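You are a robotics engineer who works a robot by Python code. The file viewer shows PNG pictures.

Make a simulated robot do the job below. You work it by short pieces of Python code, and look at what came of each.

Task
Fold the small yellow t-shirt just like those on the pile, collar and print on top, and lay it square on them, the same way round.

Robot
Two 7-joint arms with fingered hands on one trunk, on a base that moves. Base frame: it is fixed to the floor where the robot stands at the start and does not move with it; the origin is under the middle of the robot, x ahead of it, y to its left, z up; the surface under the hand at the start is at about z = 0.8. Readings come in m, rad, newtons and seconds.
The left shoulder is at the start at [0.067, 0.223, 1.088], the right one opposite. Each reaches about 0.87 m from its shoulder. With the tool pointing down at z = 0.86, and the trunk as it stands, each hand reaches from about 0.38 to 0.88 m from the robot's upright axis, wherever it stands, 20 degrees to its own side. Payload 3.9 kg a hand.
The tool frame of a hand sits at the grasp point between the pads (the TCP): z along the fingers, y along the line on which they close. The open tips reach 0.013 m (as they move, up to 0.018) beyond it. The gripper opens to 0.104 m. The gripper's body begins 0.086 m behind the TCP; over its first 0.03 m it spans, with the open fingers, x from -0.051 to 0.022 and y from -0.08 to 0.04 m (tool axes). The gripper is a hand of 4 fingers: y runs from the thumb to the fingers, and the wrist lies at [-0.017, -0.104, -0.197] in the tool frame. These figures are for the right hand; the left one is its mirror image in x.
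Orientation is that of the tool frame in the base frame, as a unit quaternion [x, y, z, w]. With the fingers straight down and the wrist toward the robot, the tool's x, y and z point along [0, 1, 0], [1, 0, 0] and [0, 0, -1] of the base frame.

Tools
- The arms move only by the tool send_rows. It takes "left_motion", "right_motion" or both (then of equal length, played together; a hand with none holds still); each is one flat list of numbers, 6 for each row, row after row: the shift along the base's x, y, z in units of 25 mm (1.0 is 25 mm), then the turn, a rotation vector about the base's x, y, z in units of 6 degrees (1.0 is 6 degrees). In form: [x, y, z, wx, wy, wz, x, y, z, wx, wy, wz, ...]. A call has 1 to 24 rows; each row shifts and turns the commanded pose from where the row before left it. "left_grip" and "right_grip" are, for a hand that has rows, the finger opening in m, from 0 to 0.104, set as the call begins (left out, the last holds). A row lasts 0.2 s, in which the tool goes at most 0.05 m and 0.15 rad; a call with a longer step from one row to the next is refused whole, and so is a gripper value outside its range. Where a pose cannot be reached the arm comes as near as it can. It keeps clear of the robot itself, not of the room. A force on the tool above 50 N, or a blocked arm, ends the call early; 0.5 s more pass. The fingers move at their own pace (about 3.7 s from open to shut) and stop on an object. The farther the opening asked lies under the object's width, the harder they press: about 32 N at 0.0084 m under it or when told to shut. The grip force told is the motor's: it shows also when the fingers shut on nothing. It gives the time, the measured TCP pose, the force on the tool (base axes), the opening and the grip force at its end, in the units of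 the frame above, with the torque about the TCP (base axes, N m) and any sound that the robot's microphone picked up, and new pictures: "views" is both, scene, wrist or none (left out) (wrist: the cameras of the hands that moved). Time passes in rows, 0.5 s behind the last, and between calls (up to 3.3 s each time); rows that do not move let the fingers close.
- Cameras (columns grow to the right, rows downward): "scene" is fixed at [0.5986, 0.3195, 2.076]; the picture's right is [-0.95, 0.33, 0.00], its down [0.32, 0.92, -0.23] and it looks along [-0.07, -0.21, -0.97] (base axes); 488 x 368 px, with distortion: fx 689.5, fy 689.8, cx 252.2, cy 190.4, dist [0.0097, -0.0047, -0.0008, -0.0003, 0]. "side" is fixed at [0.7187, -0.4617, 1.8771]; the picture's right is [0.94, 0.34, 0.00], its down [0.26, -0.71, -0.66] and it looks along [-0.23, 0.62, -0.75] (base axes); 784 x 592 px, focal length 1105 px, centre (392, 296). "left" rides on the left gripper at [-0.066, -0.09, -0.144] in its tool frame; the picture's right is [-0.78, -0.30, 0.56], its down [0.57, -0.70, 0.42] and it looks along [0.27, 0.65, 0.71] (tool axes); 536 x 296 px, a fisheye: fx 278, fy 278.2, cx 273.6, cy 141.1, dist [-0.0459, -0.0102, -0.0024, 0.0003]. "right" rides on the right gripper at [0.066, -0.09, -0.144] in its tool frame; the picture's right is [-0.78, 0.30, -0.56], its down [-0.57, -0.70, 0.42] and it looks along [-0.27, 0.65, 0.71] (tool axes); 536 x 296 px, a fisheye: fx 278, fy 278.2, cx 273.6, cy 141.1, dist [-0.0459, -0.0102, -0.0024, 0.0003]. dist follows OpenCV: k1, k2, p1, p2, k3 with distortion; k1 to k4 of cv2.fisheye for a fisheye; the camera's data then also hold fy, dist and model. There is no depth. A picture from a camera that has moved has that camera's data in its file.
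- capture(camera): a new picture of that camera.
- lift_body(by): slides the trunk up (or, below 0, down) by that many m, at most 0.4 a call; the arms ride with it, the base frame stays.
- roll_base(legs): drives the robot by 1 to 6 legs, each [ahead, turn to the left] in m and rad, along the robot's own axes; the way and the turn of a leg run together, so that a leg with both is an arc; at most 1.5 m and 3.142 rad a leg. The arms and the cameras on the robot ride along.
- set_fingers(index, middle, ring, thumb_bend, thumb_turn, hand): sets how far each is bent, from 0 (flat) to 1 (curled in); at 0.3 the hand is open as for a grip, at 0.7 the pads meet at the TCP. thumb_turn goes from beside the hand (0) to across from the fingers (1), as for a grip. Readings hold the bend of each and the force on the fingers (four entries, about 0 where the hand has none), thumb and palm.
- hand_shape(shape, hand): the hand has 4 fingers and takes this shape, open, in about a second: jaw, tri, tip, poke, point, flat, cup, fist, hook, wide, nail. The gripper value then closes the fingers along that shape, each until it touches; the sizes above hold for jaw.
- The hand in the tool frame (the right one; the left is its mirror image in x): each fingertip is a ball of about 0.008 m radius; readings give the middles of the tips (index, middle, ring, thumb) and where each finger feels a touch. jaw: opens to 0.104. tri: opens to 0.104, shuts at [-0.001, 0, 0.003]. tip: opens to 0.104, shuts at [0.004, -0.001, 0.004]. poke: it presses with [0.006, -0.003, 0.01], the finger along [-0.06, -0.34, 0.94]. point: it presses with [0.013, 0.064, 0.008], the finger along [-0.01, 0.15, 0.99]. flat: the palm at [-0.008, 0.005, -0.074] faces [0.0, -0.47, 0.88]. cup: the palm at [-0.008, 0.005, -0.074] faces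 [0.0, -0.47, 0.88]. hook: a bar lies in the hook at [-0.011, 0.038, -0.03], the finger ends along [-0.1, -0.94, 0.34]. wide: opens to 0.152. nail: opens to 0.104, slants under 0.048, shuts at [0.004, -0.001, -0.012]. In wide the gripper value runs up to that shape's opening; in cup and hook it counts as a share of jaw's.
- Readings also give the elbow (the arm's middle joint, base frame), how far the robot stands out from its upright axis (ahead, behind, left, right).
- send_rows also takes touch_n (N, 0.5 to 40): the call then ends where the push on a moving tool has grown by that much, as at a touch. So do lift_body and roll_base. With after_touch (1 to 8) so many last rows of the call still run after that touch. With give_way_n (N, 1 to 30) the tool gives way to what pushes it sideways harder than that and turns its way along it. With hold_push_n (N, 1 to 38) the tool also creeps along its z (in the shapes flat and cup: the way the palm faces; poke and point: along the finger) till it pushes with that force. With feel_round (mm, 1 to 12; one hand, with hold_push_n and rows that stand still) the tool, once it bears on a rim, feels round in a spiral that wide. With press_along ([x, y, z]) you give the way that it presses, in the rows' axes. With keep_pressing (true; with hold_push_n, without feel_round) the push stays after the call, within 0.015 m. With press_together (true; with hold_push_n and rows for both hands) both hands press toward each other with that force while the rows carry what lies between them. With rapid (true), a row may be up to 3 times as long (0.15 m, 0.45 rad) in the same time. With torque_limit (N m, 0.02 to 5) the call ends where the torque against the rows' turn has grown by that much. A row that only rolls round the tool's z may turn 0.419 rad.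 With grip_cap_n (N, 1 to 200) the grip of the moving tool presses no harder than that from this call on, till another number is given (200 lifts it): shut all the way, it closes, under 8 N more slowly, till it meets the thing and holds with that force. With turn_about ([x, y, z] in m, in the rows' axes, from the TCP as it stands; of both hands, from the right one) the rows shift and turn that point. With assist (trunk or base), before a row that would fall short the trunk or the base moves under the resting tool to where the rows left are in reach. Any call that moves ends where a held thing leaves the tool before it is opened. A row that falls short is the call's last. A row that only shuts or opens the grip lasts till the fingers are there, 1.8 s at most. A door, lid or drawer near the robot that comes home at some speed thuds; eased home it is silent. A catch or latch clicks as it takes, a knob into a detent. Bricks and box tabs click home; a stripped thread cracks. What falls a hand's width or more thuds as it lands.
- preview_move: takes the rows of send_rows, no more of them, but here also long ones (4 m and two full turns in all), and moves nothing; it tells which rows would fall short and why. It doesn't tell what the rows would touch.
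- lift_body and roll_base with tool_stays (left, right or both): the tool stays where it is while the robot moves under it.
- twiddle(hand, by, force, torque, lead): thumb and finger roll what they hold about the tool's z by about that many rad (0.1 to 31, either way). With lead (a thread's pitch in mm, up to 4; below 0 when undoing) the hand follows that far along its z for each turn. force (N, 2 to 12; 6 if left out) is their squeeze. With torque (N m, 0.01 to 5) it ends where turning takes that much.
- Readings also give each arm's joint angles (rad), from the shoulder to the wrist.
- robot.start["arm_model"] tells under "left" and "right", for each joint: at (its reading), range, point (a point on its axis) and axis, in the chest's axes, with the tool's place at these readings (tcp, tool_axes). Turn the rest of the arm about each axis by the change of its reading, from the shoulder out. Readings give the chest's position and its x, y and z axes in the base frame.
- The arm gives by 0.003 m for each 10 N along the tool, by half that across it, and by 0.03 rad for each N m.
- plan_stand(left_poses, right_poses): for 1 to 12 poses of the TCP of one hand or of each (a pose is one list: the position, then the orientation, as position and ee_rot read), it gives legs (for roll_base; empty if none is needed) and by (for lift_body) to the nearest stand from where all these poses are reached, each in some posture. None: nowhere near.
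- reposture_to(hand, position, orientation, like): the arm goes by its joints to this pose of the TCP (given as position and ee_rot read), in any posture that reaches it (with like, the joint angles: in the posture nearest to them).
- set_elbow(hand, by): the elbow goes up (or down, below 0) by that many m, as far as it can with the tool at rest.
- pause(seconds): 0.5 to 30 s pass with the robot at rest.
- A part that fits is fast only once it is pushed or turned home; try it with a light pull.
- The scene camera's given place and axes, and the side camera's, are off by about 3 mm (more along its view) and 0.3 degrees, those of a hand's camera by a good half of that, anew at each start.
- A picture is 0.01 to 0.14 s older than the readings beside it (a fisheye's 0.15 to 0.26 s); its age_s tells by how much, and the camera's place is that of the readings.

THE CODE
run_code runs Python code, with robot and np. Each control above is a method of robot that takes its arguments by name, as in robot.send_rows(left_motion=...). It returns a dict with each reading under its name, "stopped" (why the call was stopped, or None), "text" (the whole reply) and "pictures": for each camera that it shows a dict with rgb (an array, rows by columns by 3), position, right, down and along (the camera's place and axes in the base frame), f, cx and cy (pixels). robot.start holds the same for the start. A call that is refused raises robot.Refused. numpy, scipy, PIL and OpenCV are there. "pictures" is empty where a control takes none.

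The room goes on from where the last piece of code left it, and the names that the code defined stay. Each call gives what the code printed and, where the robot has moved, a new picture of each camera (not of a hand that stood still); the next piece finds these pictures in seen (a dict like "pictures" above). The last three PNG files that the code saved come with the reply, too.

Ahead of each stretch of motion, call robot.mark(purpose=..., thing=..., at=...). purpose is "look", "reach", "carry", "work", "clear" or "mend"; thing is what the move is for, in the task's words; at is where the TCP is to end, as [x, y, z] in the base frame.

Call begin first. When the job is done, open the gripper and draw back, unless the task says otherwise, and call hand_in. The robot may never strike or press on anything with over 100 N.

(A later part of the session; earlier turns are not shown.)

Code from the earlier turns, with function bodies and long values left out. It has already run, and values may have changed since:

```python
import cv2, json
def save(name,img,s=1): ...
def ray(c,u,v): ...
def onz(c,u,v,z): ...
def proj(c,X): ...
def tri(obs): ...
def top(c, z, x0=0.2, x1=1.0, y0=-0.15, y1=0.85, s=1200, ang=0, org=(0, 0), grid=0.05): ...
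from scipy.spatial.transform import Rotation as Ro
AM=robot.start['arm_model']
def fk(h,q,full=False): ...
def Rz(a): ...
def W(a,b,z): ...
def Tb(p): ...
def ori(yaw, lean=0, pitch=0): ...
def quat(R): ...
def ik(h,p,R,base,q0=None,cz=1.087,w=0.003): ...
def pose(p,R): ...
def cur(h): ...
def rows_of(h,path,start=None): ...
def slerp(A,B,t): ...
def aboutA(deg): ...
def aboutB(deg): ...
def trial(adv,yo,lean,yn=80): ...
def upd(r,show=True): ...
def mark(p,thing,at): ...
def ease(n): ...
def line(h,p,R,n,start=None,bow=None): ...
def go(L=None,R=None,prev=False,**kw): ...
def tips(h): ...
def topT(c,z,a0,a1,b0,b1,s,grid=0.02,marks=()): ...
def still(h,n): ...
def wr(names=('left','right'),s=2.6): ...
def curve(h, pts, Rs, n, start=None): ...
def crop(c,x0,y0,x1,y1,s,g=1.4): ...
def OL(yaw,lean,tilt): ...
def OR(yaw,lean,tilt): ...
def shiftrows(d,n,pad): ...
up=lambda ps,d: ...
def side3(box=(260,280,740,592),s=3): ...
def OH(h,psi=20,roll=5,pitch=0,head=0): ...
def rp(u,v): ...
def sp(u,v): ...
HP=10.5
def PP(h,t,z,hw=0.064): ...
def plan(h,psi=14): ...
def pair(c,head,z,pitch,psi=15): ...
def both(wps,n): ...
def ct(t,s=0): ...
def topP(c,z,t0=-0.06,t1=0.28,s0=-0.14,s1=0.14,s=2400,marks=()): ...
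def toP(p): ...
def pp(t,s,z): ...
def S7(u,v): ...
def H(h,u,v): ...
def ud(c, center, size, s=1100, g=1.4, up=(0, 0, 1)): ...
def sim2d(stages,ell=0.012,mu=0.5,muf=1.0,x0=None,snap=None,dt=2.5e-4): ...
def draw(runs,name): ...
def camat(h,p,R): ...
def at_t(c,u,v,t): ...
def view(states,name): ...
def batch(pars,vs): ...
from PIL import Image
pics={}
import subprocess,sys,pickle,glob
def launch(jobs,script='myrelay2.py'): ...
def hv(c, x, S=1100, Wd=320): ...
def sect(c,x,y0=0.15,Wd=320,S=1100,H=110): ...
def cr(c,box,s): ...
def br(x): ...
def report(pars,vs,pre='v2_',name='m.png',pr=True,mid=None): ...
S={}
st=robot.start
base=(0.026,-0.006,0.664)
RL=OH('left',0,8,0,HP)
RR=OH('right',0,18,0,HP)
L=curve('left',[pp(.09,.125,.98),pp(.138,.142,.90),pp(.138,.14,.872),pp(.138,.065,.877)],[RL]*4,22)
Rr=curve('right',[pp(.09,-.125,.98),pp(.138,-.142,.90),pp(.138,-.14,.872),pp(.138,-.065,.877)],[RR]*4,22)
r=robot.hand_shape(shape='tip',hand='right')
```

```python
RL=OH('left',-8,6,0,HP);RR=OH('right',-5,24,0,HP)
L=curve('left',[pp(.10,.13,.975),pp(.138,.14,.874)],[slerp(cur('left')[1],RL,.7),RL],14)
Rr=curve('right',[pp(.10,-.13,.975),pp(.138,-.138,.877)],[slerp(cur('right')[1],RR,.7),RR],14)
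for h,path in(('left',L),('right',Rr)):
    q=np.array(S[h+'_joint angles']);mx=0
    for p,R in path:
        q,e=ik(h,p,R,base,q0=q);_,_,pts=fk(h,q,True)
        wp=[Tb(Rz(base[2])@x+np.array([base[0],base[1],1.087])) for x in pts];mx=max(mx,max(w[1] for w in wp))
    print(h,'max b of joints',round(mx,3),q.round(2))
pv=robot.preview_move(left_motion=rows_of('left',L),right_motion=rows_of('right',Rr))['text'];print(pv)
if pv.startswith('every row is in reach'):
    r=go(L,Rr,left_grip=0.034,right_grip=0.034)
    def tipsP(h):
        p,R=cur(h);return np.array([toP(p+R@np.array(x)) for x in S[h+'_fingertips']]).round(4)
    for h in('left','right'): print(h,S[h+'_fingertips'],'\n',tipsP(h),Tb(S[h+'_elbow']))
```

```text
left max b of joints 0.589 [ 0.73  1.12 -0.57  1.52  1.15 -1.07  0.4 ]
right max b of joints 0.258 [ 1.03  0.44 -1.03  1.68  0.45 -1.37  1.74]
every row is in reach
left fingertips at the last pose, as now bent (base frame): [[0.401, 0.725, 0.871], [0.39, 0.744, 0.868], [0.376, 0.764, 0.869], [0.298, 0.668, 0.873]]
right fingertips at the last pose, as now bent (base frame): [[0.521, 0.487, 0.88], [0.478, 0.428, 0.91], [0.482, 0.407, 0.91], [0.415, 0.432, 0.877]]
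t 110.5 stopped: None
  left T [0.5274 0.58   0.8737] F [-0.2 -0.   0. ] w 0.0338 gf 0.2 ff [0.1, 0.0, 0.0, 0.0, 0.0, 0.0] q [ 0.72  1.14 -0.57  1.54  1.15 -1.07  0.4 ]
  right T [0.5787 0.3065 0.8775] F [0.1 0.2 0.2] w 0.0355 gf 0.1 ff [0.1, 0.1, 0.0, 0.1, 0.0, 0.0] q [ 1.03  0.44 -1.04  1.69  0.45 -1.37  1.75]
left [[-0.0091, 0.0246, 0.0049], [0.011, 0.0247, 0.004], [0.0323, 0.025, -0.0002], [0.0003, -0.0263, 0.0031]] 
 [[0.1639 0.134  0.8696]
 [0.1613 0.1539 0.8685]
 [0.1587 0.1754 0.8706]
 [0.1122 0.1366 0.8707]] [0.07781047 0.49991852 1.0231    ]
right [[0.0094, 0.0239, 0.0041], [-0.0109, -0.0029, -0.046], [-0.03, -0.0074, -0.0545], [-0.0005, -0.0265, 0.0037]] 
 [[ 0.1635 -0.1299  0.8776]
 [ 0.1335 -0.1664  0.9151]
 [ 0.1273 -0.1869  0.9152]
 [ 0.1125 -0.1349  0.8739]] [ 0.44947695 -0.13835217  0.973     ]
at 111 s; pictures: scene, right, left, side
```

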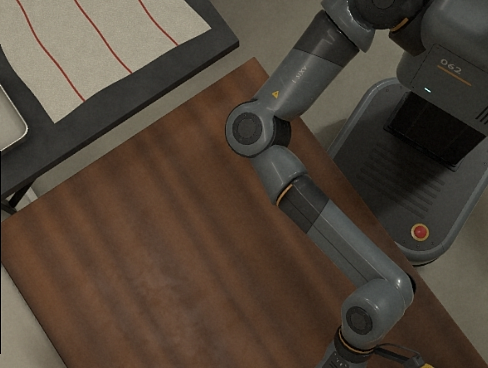

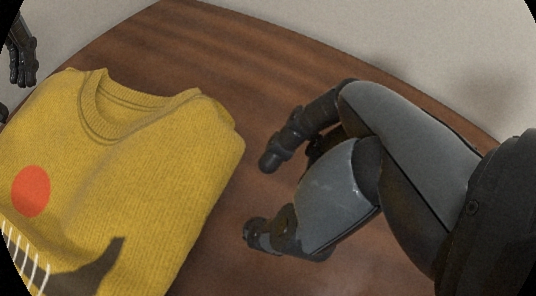

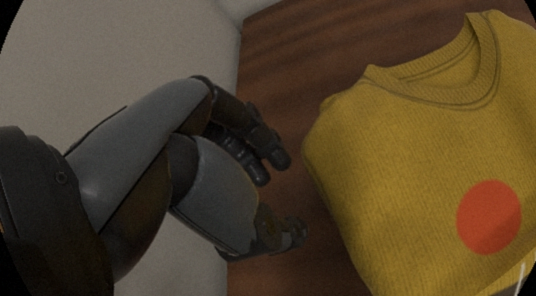

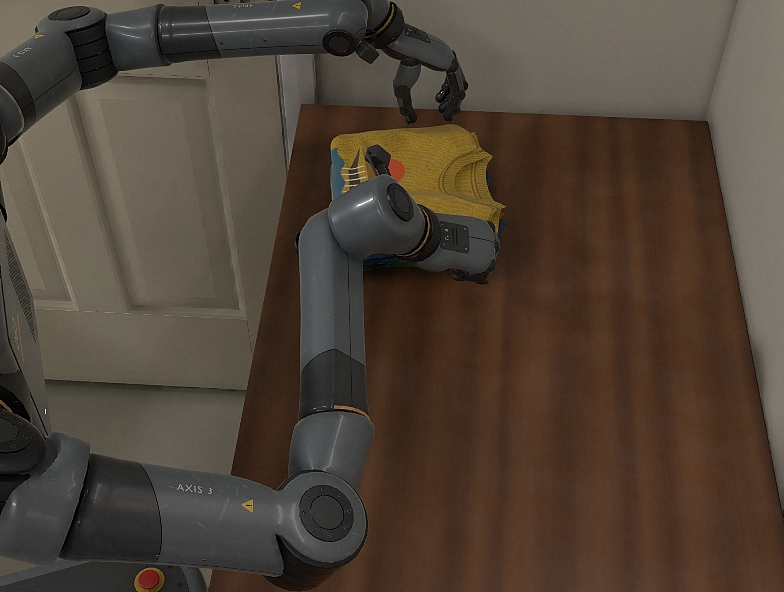

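```python
P6={c:robot.capture(camera=c)['pictures'][c] for c in('side','left','right')}
print([n for n in ('proj','project','ray','top','crop','ud') if n in globals()])
def ov(cn,box,s,pts):
    c=P6[cn];im=br(np.array(Image.fromarray(c['rgb']).crop(box).resize(((box[2]-box[0])*s,(box[3]-box[1])*s),Image.BICUBIC)))
    for X,col in pts:
        u,v=np.ravel(proj(c,np.array([X])))[:2];d=np.linalg.norm(X-np.array(c['position']))
        cv2.circle(im,(int((u+.5-box[0])*s),int((v+.5-box[1])*s)),int(c['f']*0.008/d*s),col,1)
    return im
tp=[]
for h in('left','right'):
    p,R=cur(h);tp+=[(p+R@np.array(x),(0,255,255)) for x in S[h+'_fingertips']]
save('o1.png',ov('side',(380,70,500,150),10,tp))
save('o2.png',np.hstack([ov('left',(220,70,400,270),4,tp),ov('right',(150,70,330,270),4,tp),ov('right',(0,0,100,200),4,tp)]))
```

```text
['proj', 'ray', 'top', 'crop', 'ud']
at 111 s; pictures: o1.png, o2.png
```

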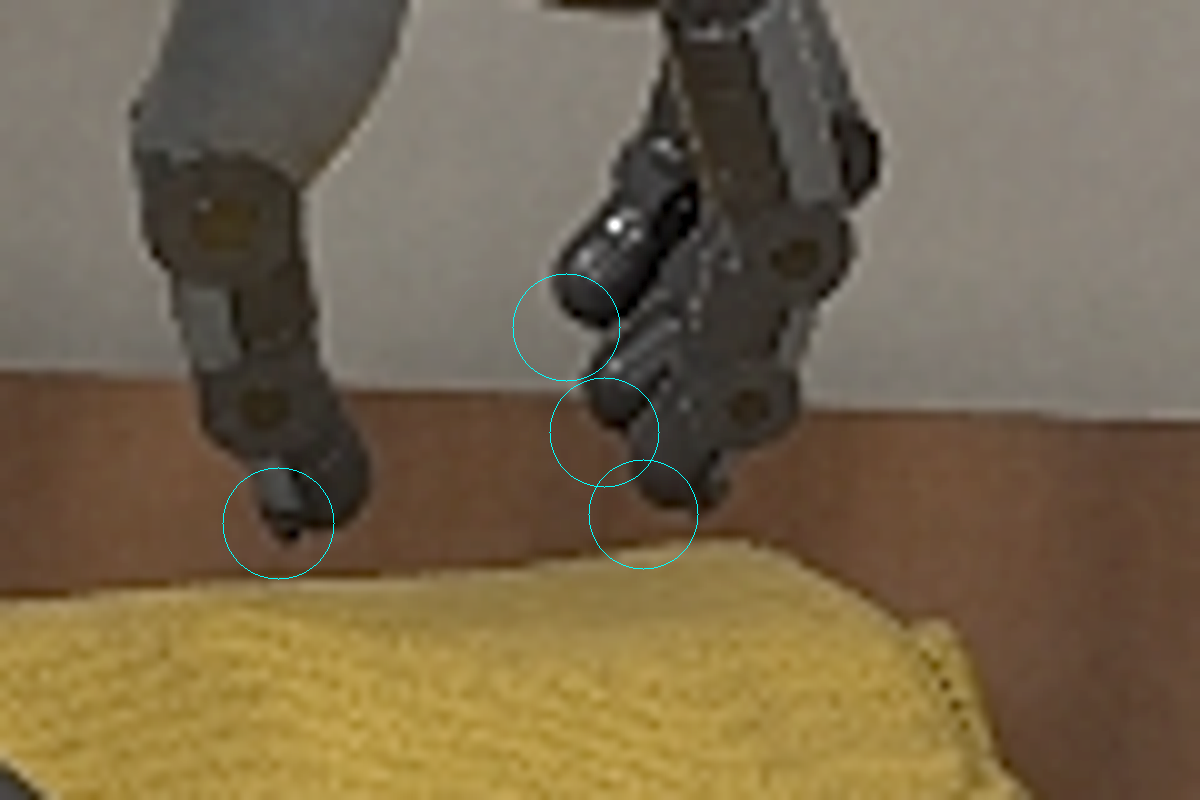

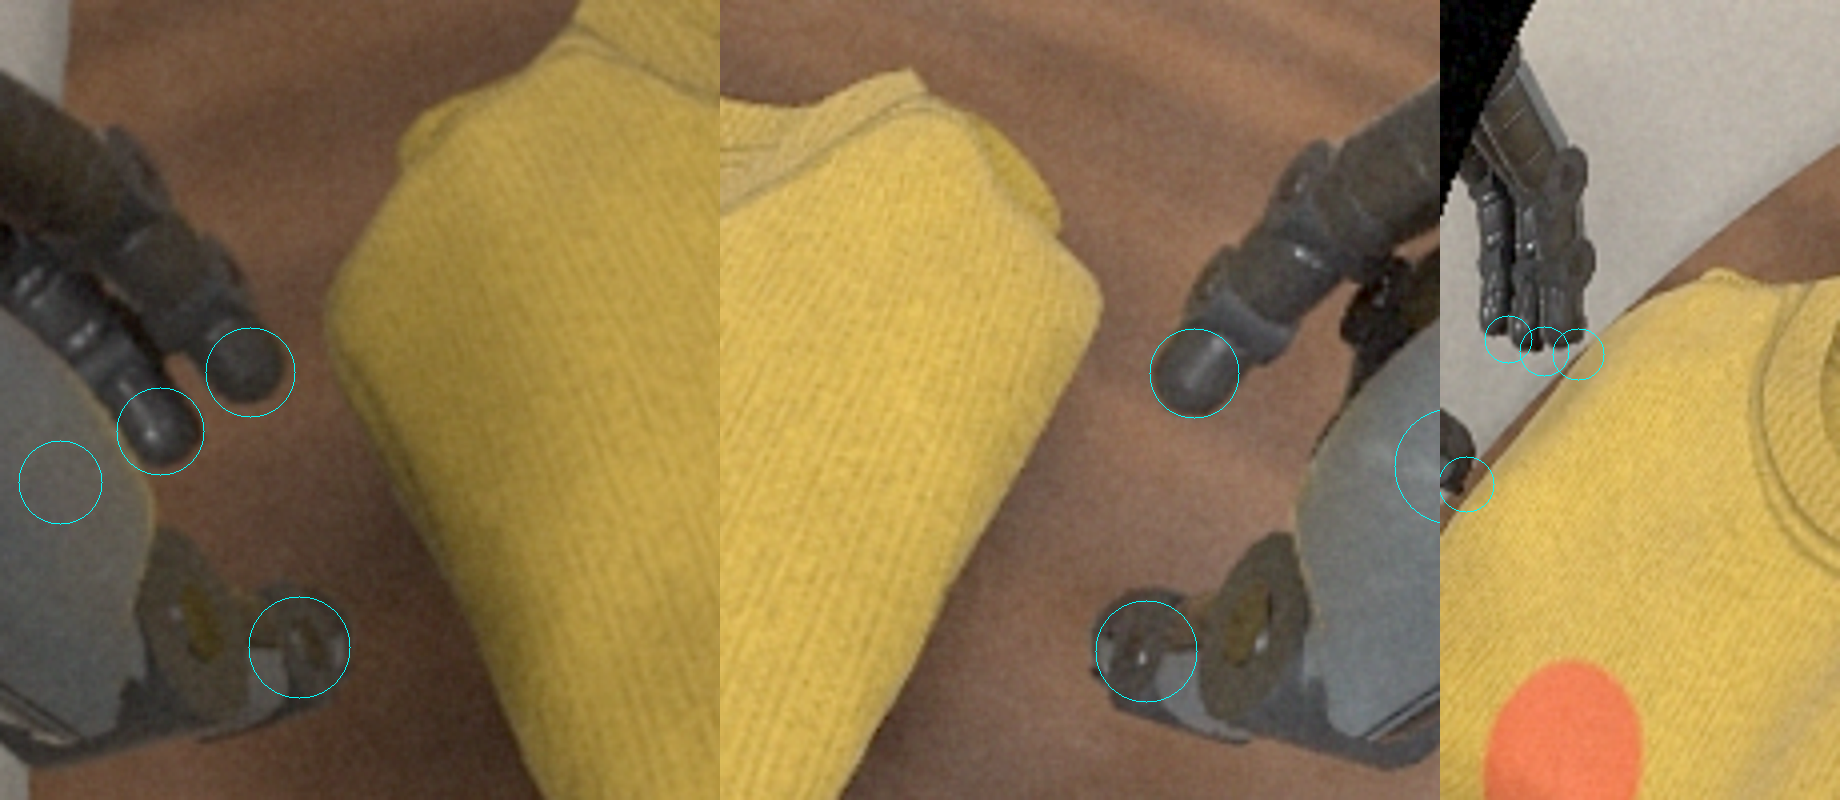

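```python
def sun(c):
    im=c['rgb'].astype(float);m=(im[...,0]>1.9*im[...,1])&(im[...,0]>115)&(im[...,0]>2.2*im[...,2])
    n,lab,stt,cen=cv2.connectedComponentsWithStats(m.astype(np.uint8));k=1+np.argmax(stt[1:,4]);return cen[k],stt[k,4]
for h in('left','right'):
    a,b=sun(pics[h]),sun(P6[h]);X,e=tri([(pics[h],*a[0]),(P6[h],*b[0])]);print(h,a,b,toP(X).round(4),e)
for D in(pics,P6):
    X,e=tri([(D['left'],*sun(D['left'])[0]),(D['right'],*sun(D['right'])[0])]);print('LR',toP(X).round(4),e)
sd=seen['side'];print(sun(sd))
def big(c,box,s=5): return br(np.array(Image.fromarray(c['rgb']).crop(box).resize(((box[2]-box[0])*s,(box[3]-box[1])*s),Image.BICUBIC)))
save('o1.png',np.vstack([np.hstack([big(pics['left'],(250,40,430,160)),big(P6['left'],(330,0,510,120))]),np.hstack([big(pics['right'],(160,40,340,160)),big(P6['right'],(50,40,230,160))])]))
```

```text
left (array([351.39750693, 154.1398892 ]), np.int32(722)) (array([488.41256091, 216.87087168]), np.int32(3694)) [0.0704 0.0251 0.8735] [0.0021, 0.0021]
right (array([173.77286136, 120.45575221]), np.int32(678)) (array([ 30.34270765, 190.78024853]), np.int32(1529)) [0.0718 0.0336 0.8757] [0.0014, 0.0014]
LR [0.0594 0.0268 0.8955] [0.0013, 0.0013]
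LR [0.0698 0.029  0.8787] [0.0005, 0.0005]
(array([396.31111111, 169.12      ]), np.int32(225))
at 111 s; pictures: o1.png
```

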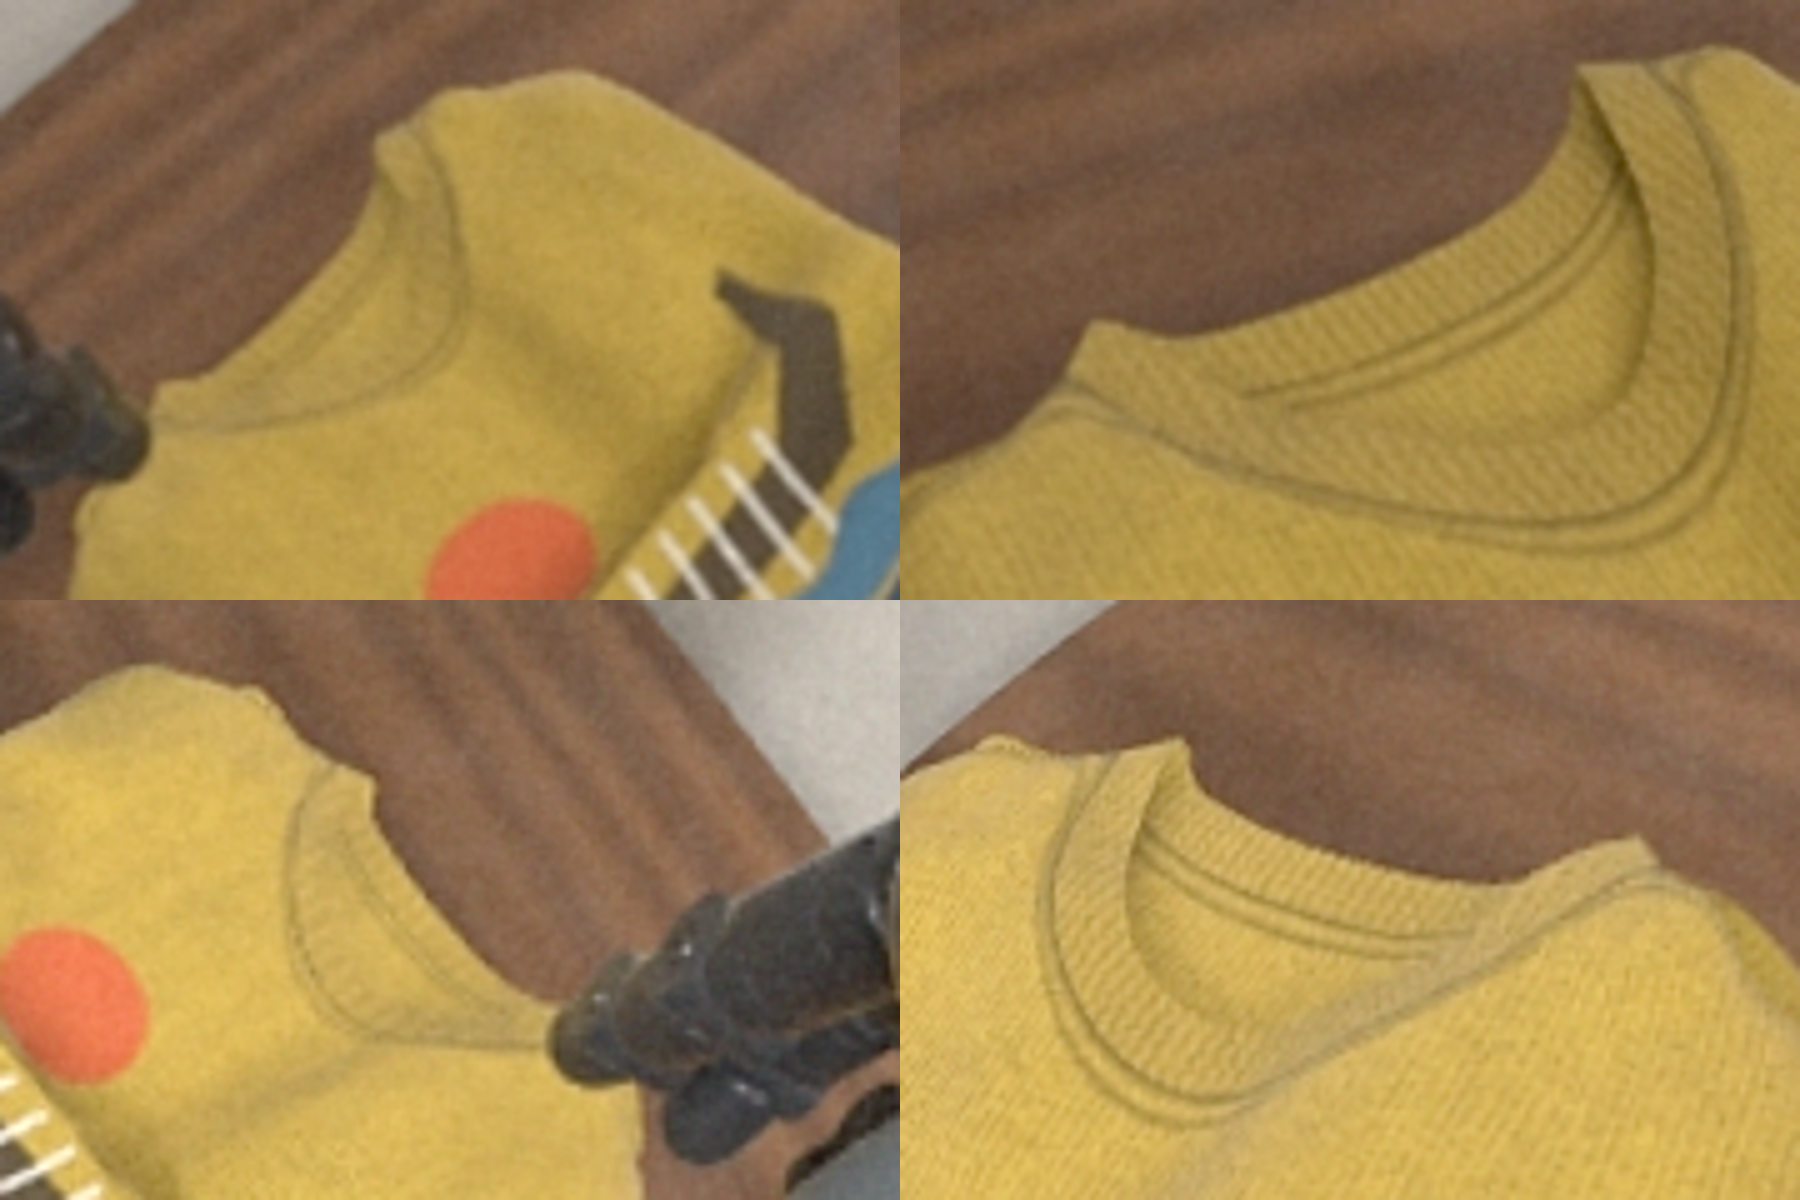

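```python
RR2=OH('right',-5,24,-3,HP)
L=curve('left',[pp(.132,.116,.8715),pp(.131,.100,.875),pp(.130,.082,.875),pp(.129,.064,.875)],[RL]*4,12)
Rr=curve('right',[pp(.132,-.116,.875),pp(.131,-.101,.878),pp(.130,-.084,.878),pp(.129,-.066,.878)],[RR2]*4,12)
pv=robot.preview_move(left_motion=rows_of('left',L),right_motion=rows_of('right',Rr))['text'];print(pv)
if pv.startswith('every row is in reach'):
    mark('mend','yellow t-shirt: push its spread shoulders in, square with the pile',Rr[-1][0])
    r=go(L,Rr,touch_n=5)
    for h in('left','right'): print(h,tipsP(h))
```

```text
every row is in reach
left fingertips at the last pose, as now bent (base frame): [[0.399, 0.637, 0.872], [0.387, 0.653, 0.87], [0.375, 0.671, 0.872], [0.352, 0.615, 0.872]]
right fingertips at the last pose, as now bent (base frame): [[0.449, 0.532, 0.877], [0.44, 0.487, 0.916], [0.444, 0.466, 0.916], [0.406, 0.506, 0.877]]
t 114.2 stopped: None
  left T [0.5317 0.504  0.8764] F [-0.6  2.3  2.3] w 0.0322 gf 0.0 ff [0.0, 0.0, 0.0, 0.0, 0.0, 0.0] q [ 0.69  1.14 -0.6   1.76  1.02 -1.11  0.65]
  right T [0.5557 0.3751 0.8784] F [-0.1 -0.4  1.1] w 0.0326 gf 0.0 ff [0.0, 0.0, 0.0, 0.0, 0.6, 0.0] q [ 1.15  0.22 -1.06  1.44  0.49 -1.37  1.77]
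left [[0.1544 0.0587 0.8725]
 [0.1516 0.0786 0.8713]
 [0.1488 0.1    0.8733]
 [0.1026 0.0608 0.8733]]
right [[ 0.1534 -0.0585  0.8771]
 [ 0.1253 -0.0949  0.9162]
 [ 0.119  -0.1153  0.9165]
 [ 0.1029 -0.0627  0.8762]]
at 114 s; pictures: scene, right, left, side
```

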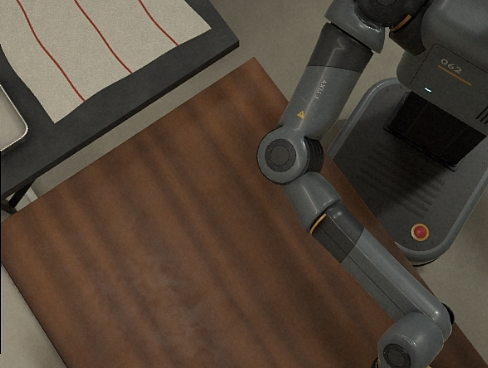

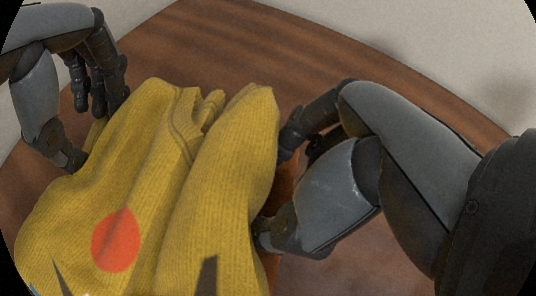

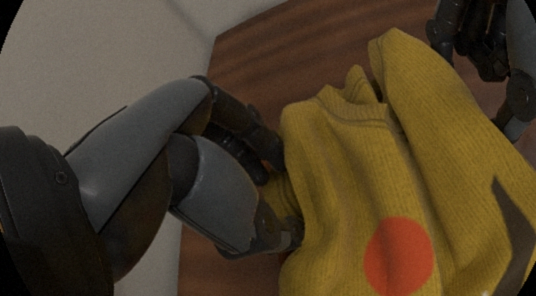

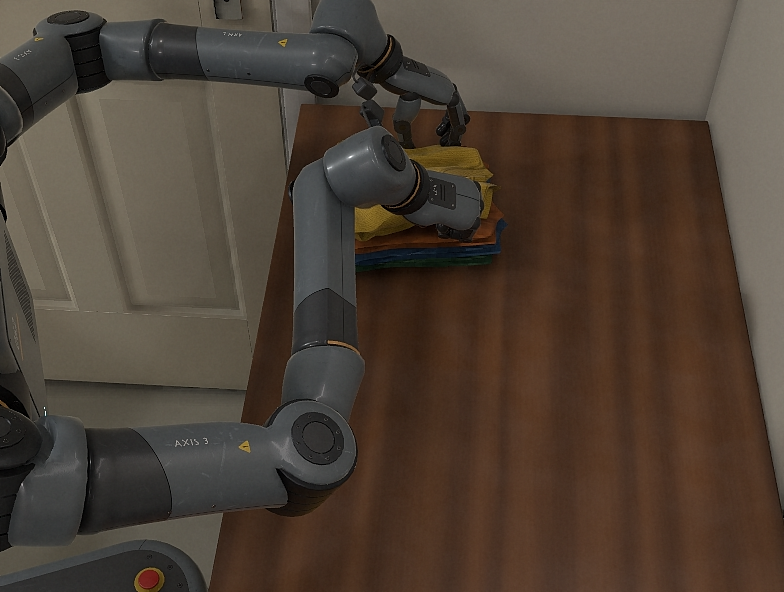

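```python
P7={c:robot.capture(camera=c)['pictures'][c] for c in('side','left','right')}
save('o1.png',np.hstack([big(P7['left'],(190,20,500,296),3),big(P7['right'],(10,20,320,296),3)]))
save('o2.png',big(P7['side'],(330,90,530,290),5))
```

```text
at 114 s; pictures: o1.png, o2.png
```

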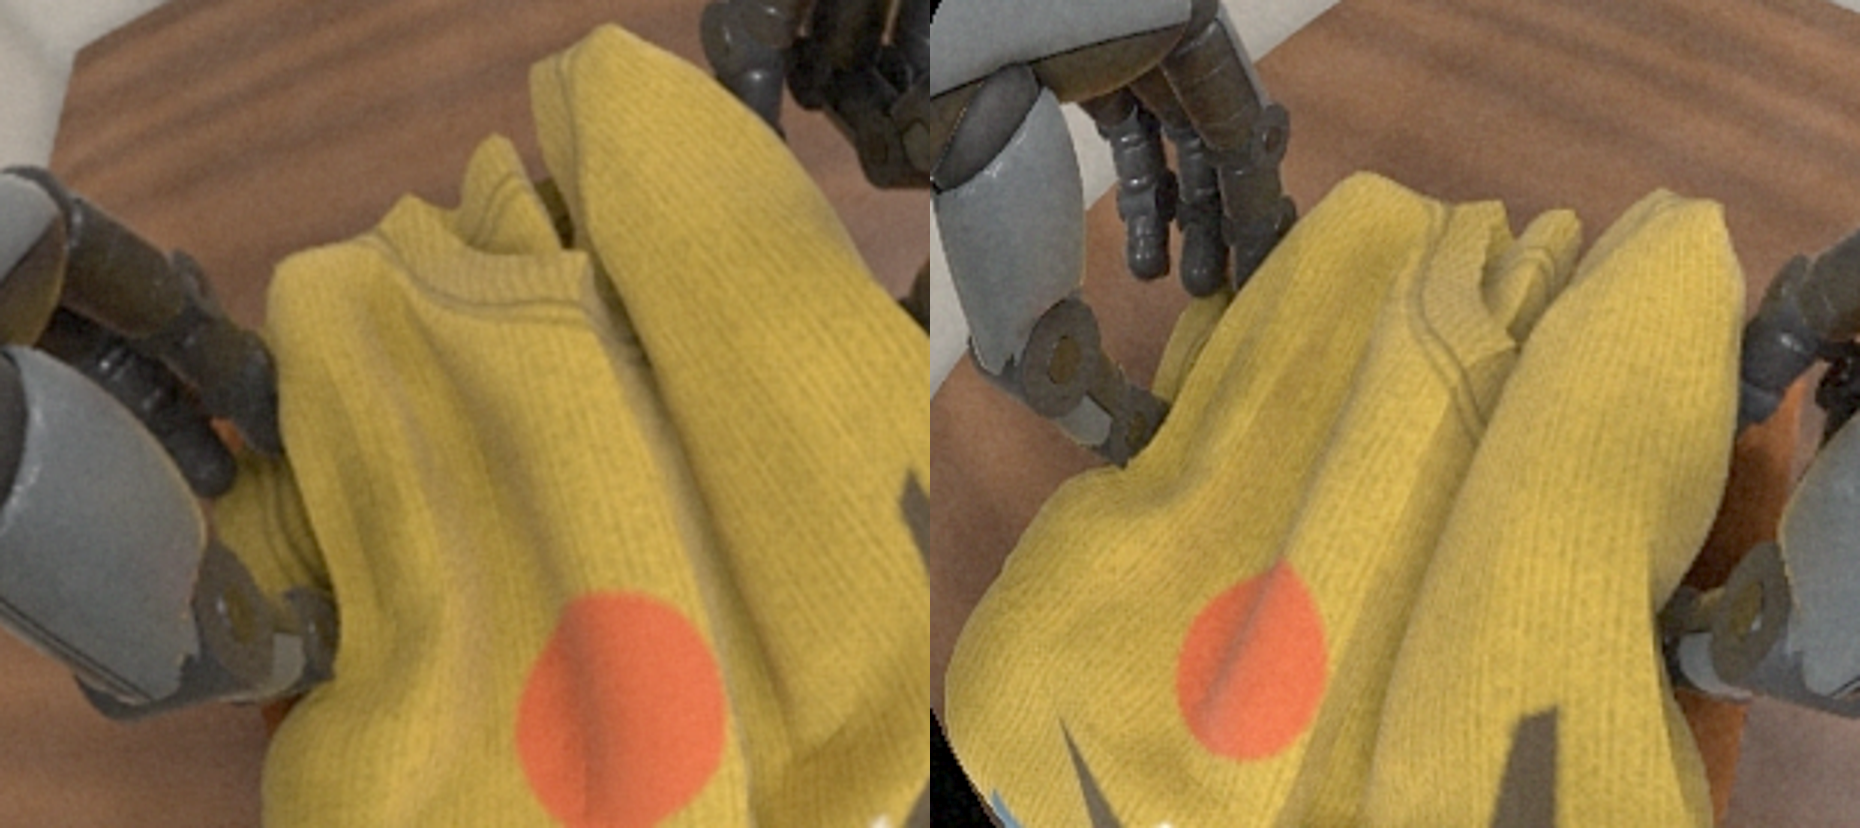

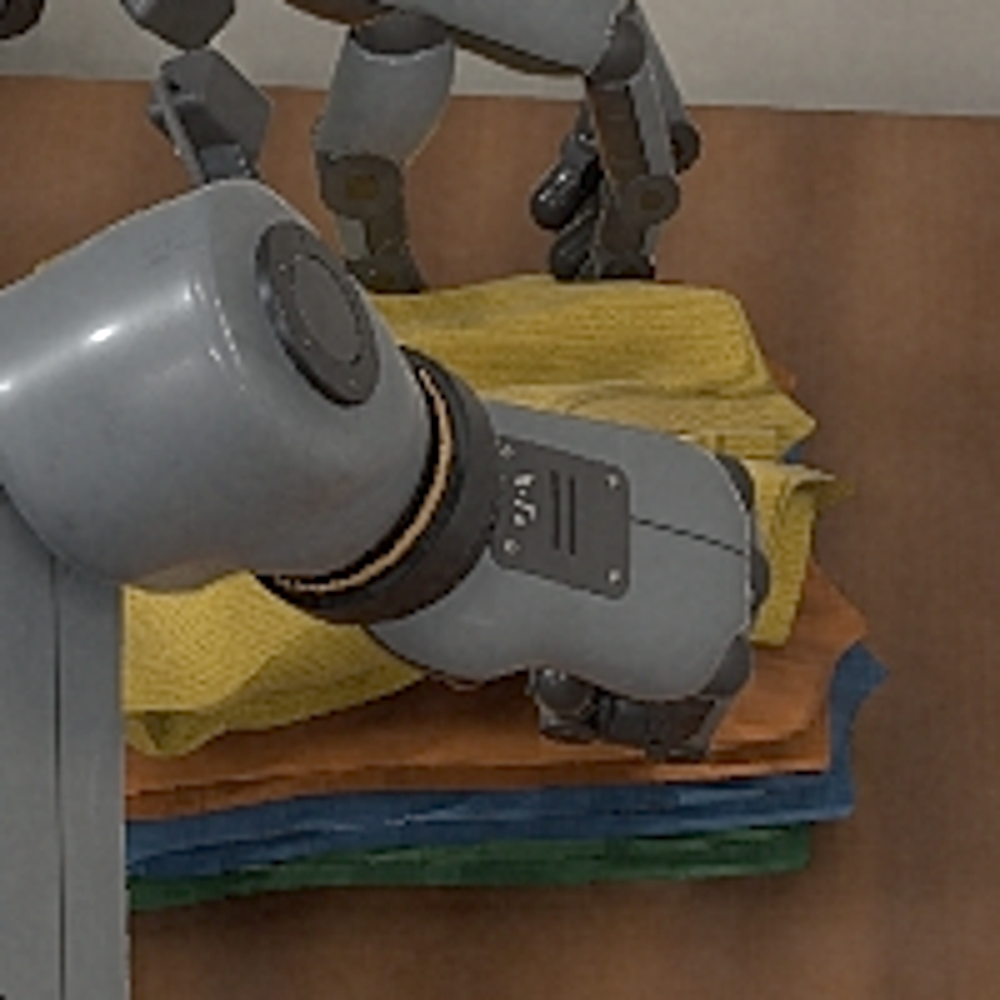

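```python
def pathP(pts,R): return [(W(*pp(*p)),R) for p in pts]
sl=[.0645,.066,.070,.076,.084,.093,.103,.113,.122,.130,.135,.137]
zl=[.880,.884,.886,.886,.886,.886,.886,.887,.889,.892,.895,.897]
L=pathP([(.129,s,z) for s,z in zip(sl,zl)],RL)
Rr=pathP([(.129,-s-.001,max(z-.002,.881)) for s,z in zip(sl,zl)],RR2)
mark('clear','yellow t-shirt',Rr[-1][0])
r=go(L,Rr)
P8={c:robot.capture(camera=c)['pictures'][c] for c in('side','left','right')}
save('o2.png',big(P8['side'],(320,90,530,290),5))
```

```text
t 117.0 stopped: None
  left T [0.5191 0.5745 0.8966] F [-0.4  0.3 -0.3] w 0.0334 gf 0.0 ff [0.0, 0.0, 0.0, 0.0, 0.0, 0.0] q [ 0.72  1.18 -0.54  1.6   1.19 -1.1   0.43]
  right T [0.5695 0.3049 0.8942] F [-0.5  0.3  0.2] w 0.0354 gf 0.0 ff [0.0, 0.0, 0.0, 0.1, 0.0, 0.0] q [ 1.04  0.43 -0.99  1.71  0.52 -1.44  1.72]
at 117 s; pictures: scene, right, left, side, o2.png
```

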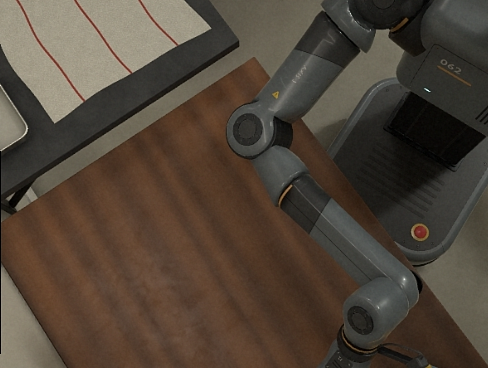

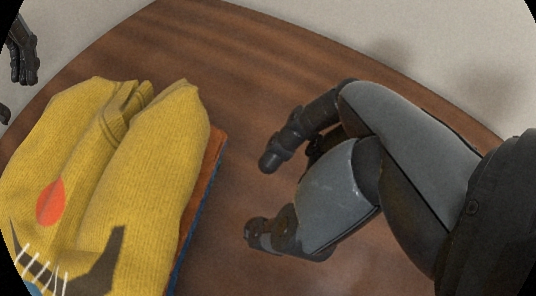

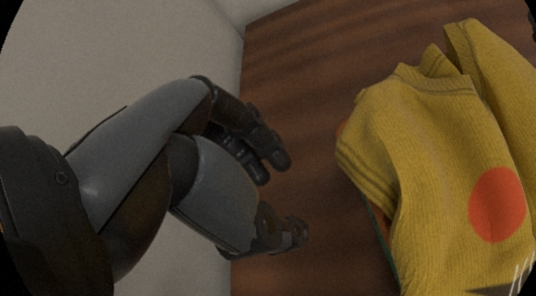

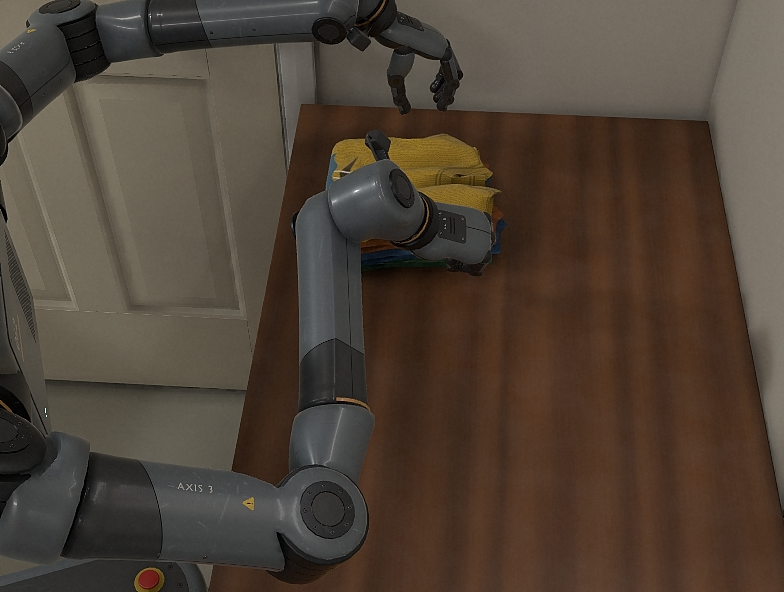

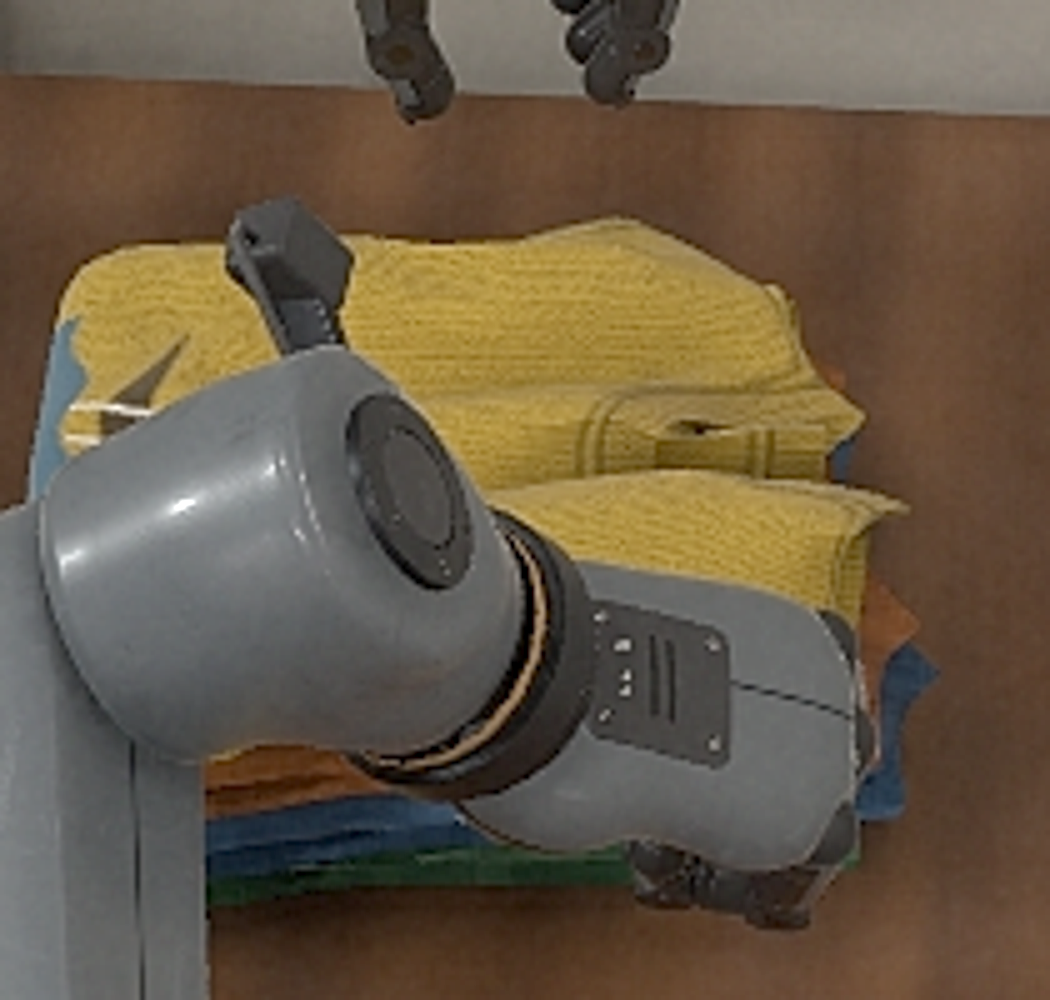

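```python
save('o1.png',np.hstack([big(P8['left'],(300,0,536,296),4),big(P8['right'],(0,0,236,296),4)]))
ims=[]
for c in ['left','right','side']:
    im=np.ascontiguousarray(br(topP(P8[c],0.878,s=1900)));k_=1900
    cv2.rectangle(im,(int((0.14-0.091)*k_),int((0.28-0.215)*k_)),(int((0.14+0.091)*k_),int(0.28*k_)),(0,255,255),1);ims.append(im)
save('tops.png',np.hstack(ims))
```

```text
at 117 s; pictures: o1.png, tops.png
```

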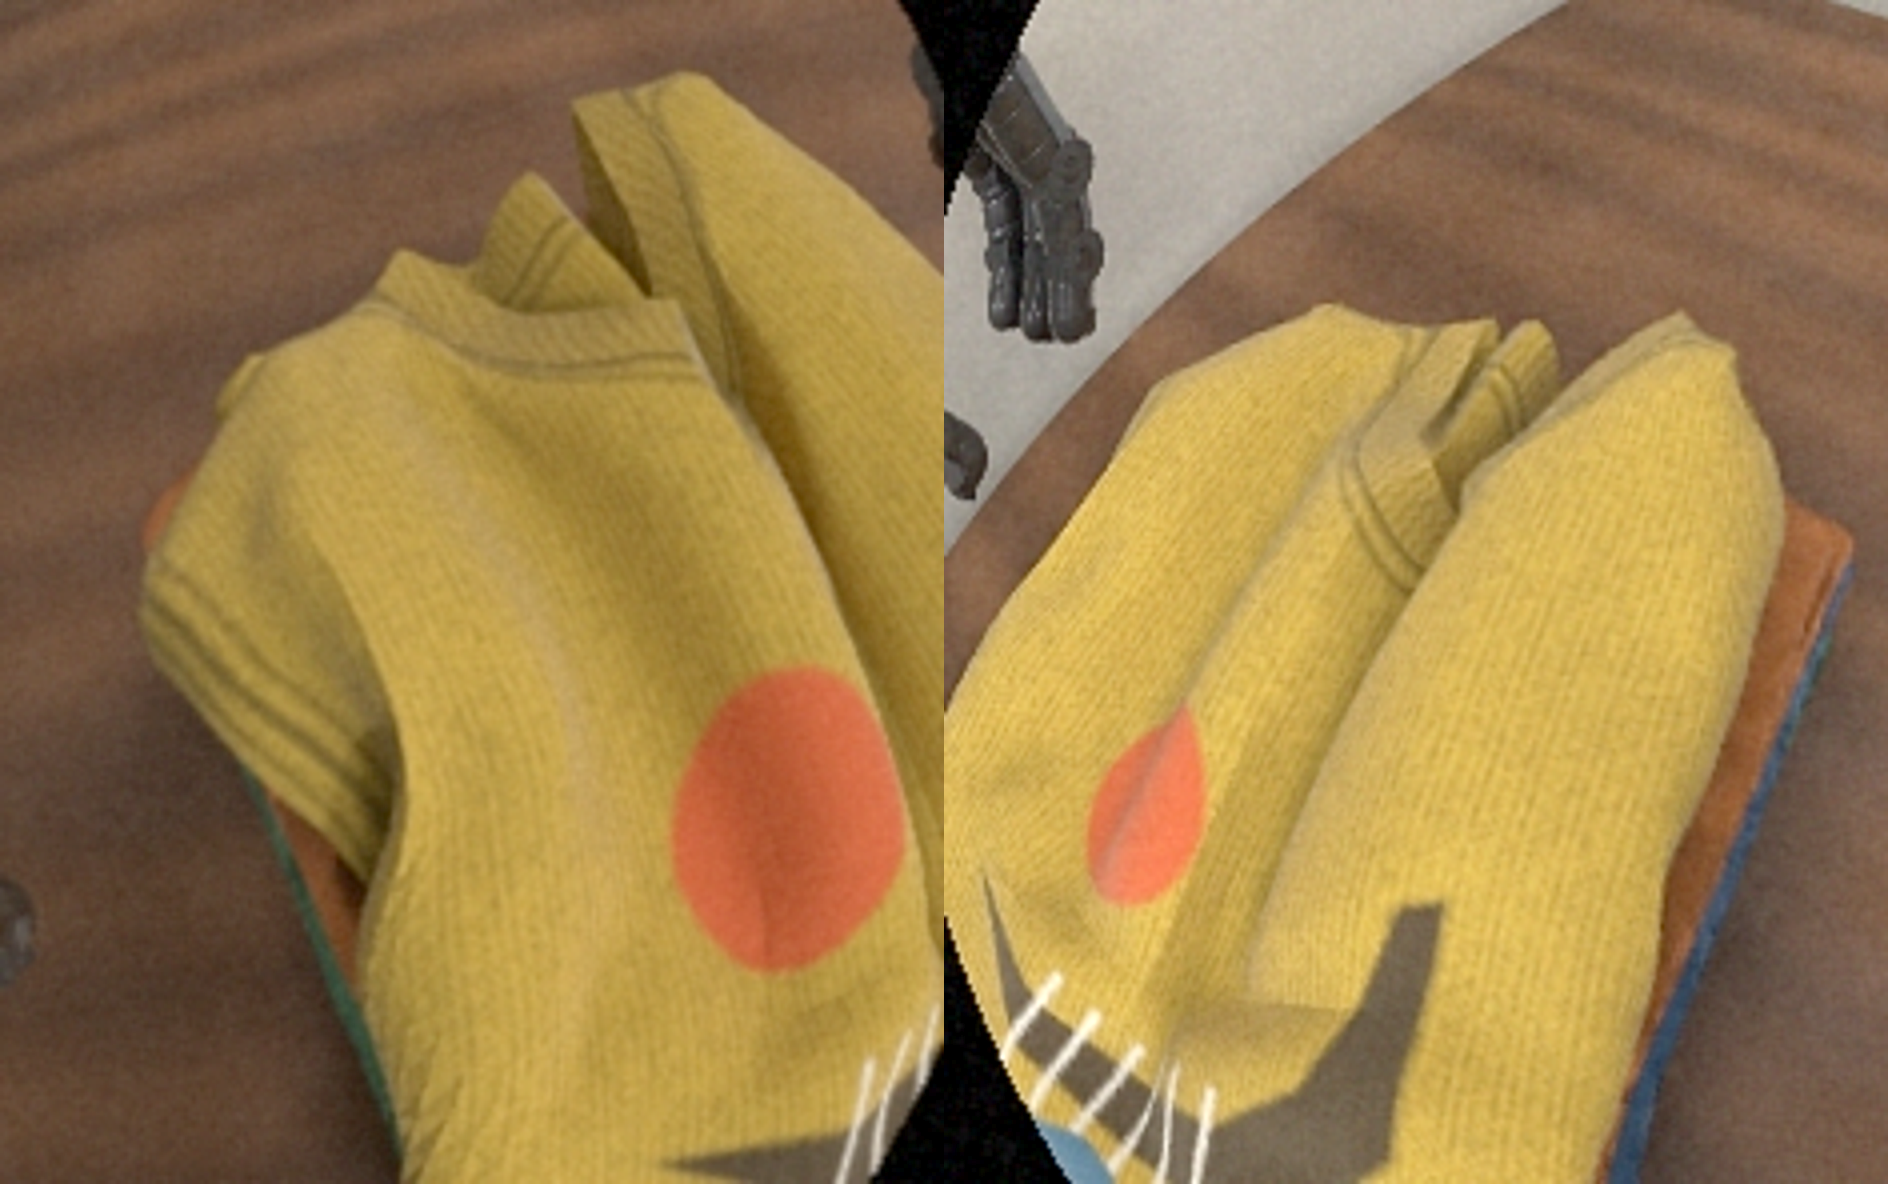

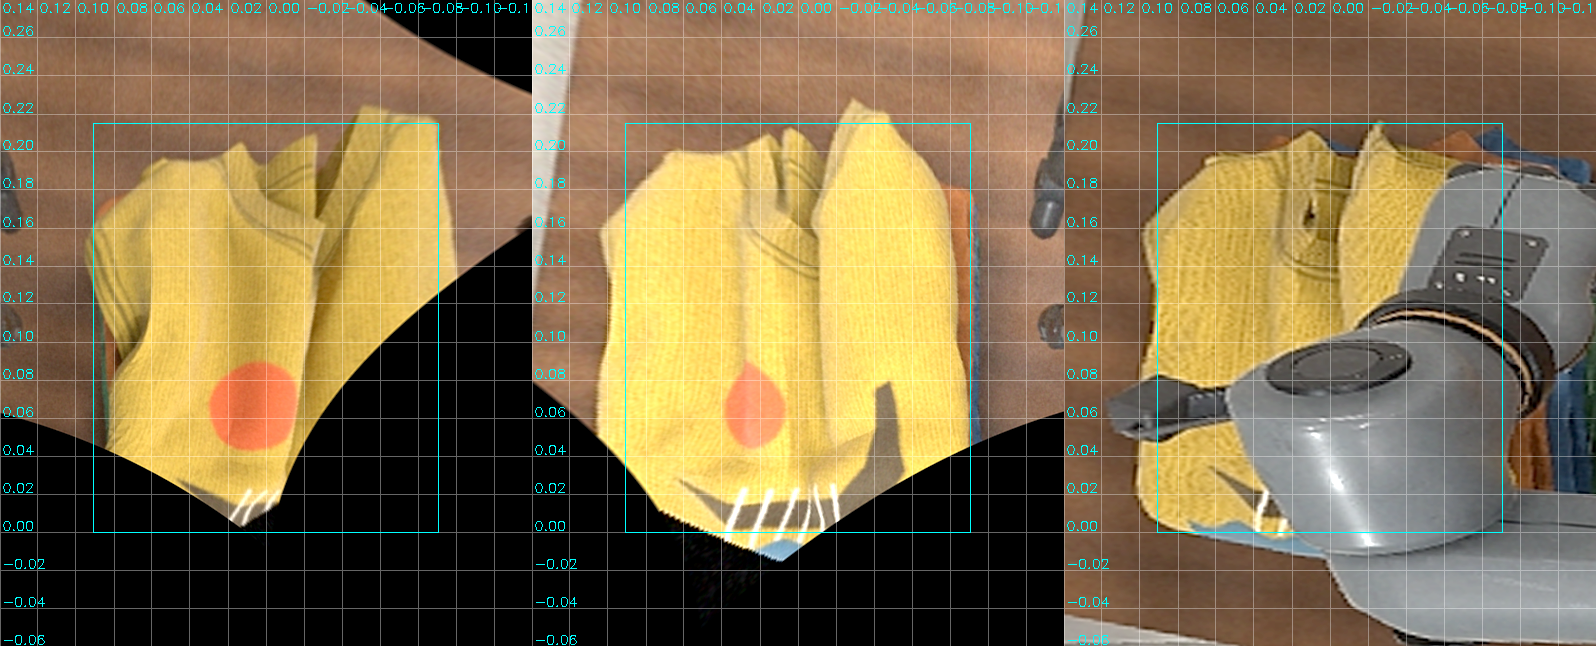

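```python
src=open('mycloth.py').read()
src=src.replace("shape=(ok.sum(),n));Q=Q+c*M.T@M","shape=(ok.sum(),n));Q=Q+c*M.T@M;s.Ms=getattr(s,'Ms',[])+[(M,M.T.tocsr(),o[1])]")
src=src.replace("            if len(pi):\n","""            if getattr(s,'pl',None):
                b2,ky=s.pl
                if not hasattr(s,'k0'): s.k0=[((M@x)*nr[o]).sum(1)/s.ds**2 for M,MT,o in s.Ms[:2]]
                for q_,(M,MT,o) in enumerate(s.Ms[:2]):
                    ka=((M@x)*nr[o]).sum(1)/s.ds**2;s.k0[q_]=np.clip(s.k0[q_],ka-ky,ka+ky)
                    f-=MT@((b2*s.B/s.ds**2*(ka-s.k0[q_]))[:,None]*nr[o])
            if len(pi):
""")
src=src.replace("d/dn[:,None],0.6)","d/dn[:,None],max(0.6,s.mu))")
open('mycloth2.py','w').write(src)
open('mystroke.py','w').write('''
import mycloth2,sys
from mypat import *
Cloth=mycloth2.Cloth
def tool(c,keys,leans,ts):
    # keys: (sL,zL,sR,zR,T)
    k0=np.array(keys[0][:4],float);sn=[]
    for k in keys[1:]:
        k1=np.array(k[:4],float)
        def obs(t,T):
            kk=k0+(k1-k0)*t;vv=(k1-k0)/T;o=[]
            for i,sg in enumerate((1,-1)):
                for y in ts:
                    A=np.array([sg*kk[2*i],y,kk[2*i+1]]);a=np.radians(leans[i]);o.append((A,A+.06*np.array([sg*np.sin(a),0,np.cos(a)]),np.array([sg*vv[2*i],0,vv[2*i+1]])))
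            return o
        c.obs=obs;c.run(k[4]);k0=k1;sn.append(c.x.copy())
    c.obs=None;c.run(.5);return sn
def prep(ell,G,mu,b2,ky):
    c=Cloth(ell,G,mu,cL=.096,cR=.094);c.pl=(b2,ky) if b2 else None;c.run(.4);P=grab(c,.056);c.aoff=0
    Q=[p+[0,0.03,.28] for p in P];seg(c,P,Q,2.);seg(c,Q,Q,.5)
    c.pile=(np.array([-.14,-.02,-1]),np.array([.14,.195,.048]));lay(c,Q,0)
    c.pile=(np.array([-.092,-.02,-1]),np.array([.092,.195,.048]));c.run(.3);x0=c.x.copy()
    sn=tool(c,[(.14,.067,.14,.067),(.11,.068,.11,.068,.35),(.10,.071,.10,.071,.2),(.06,.071,.06,.071,.7),(.066,.08,.066,.075,.2),(.14,.082,.14,.077,.8)],(6,24),(.11,.16))
    return c,[x0,sn[2]]
if __name__=='__main__':
    for par in eval(sys.argv[1]): pickle.dump(prep(*par),open('pr_'+'_'.join('%g'%a for a in par)+'.pkl','wb'))
''')
prs=[(.017,3,1.6,0,0),(.014,3,1.0,2,15),(.012,3,.8,4,15),(.015,3,1.5,1,20),(.013,3,.6,2,30),(.010,3,1.0,6,20)]
procs=launch([prs[:3],prs[3:]],'mystroke.py')
for p in procs: print(p.communicate()[1].decode()[-300:],end='')
row=[]
for par in prs:
    c,sn=pickle.load(open('pr_'+'_'.join('%g'%a for a in par)+'.pkl','rb'))
    print(par,'W0 %.3f'%np.ptp(sn[0][:,0]),'top0 %.3f'%sn[0][:,2].max(),'after',c.widths(),'top %.3f'%c.x[:,2].max())
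    row.append(np.vstack([hv(c,c.x),sect(c,sn[0],.13),sect(c,sn[1],.13),sect(c,c.x,.13)]))
save('m8.png',np.hstack(row),.98)
```

```text
(0.017, 3, 1.6, 0, 0) W0 0.241 top0 0.082 after [(-0.102, 0.085), (-0.084, 0.095), (-0.092, 0.095), (-0.101, 0.092)] top 0.097
(0.014, 3, 1.0, 2, 15) W0 0.231 top0 0.084 after [(-0.097, 0.082), (-0.091, 0.096), (-0.089, 0.095), (-0.102, 0.09)] top 0.095
(0.012, 3, 0.8, 4, 15) W0 0.227 top0 0.084 after [(-0.066, 0.082), (-0.089, 0.098), (-0.084, 0.095), (-0.092, 0.085)] top 0.099
(0.015, 3, 1.5, 1, 20) W0 0.233 top0 0.082 after [(-0.099, 0.086), (-0.097, 0.097), (-0.093, 0.093), (-0.116, 0.102)] top 0.093
(0.013, 3, 0.6, 2, 30) W0 0.230 top0 0.081 after [(-0.08, 0.081), (-0.094, 0.094), (-0.09, 0.091), (-0.114, 0.086)] top 0.096
(0.01, 3, 1.0, 6, 20) W0 0.228 top0 0.083 after [(-0.082, 0.08), (-0.092, 0.096), (-0.084, 0.085), (-0.094, 0.095)] top 0.097
at 117 s; pictures: m8.png
```

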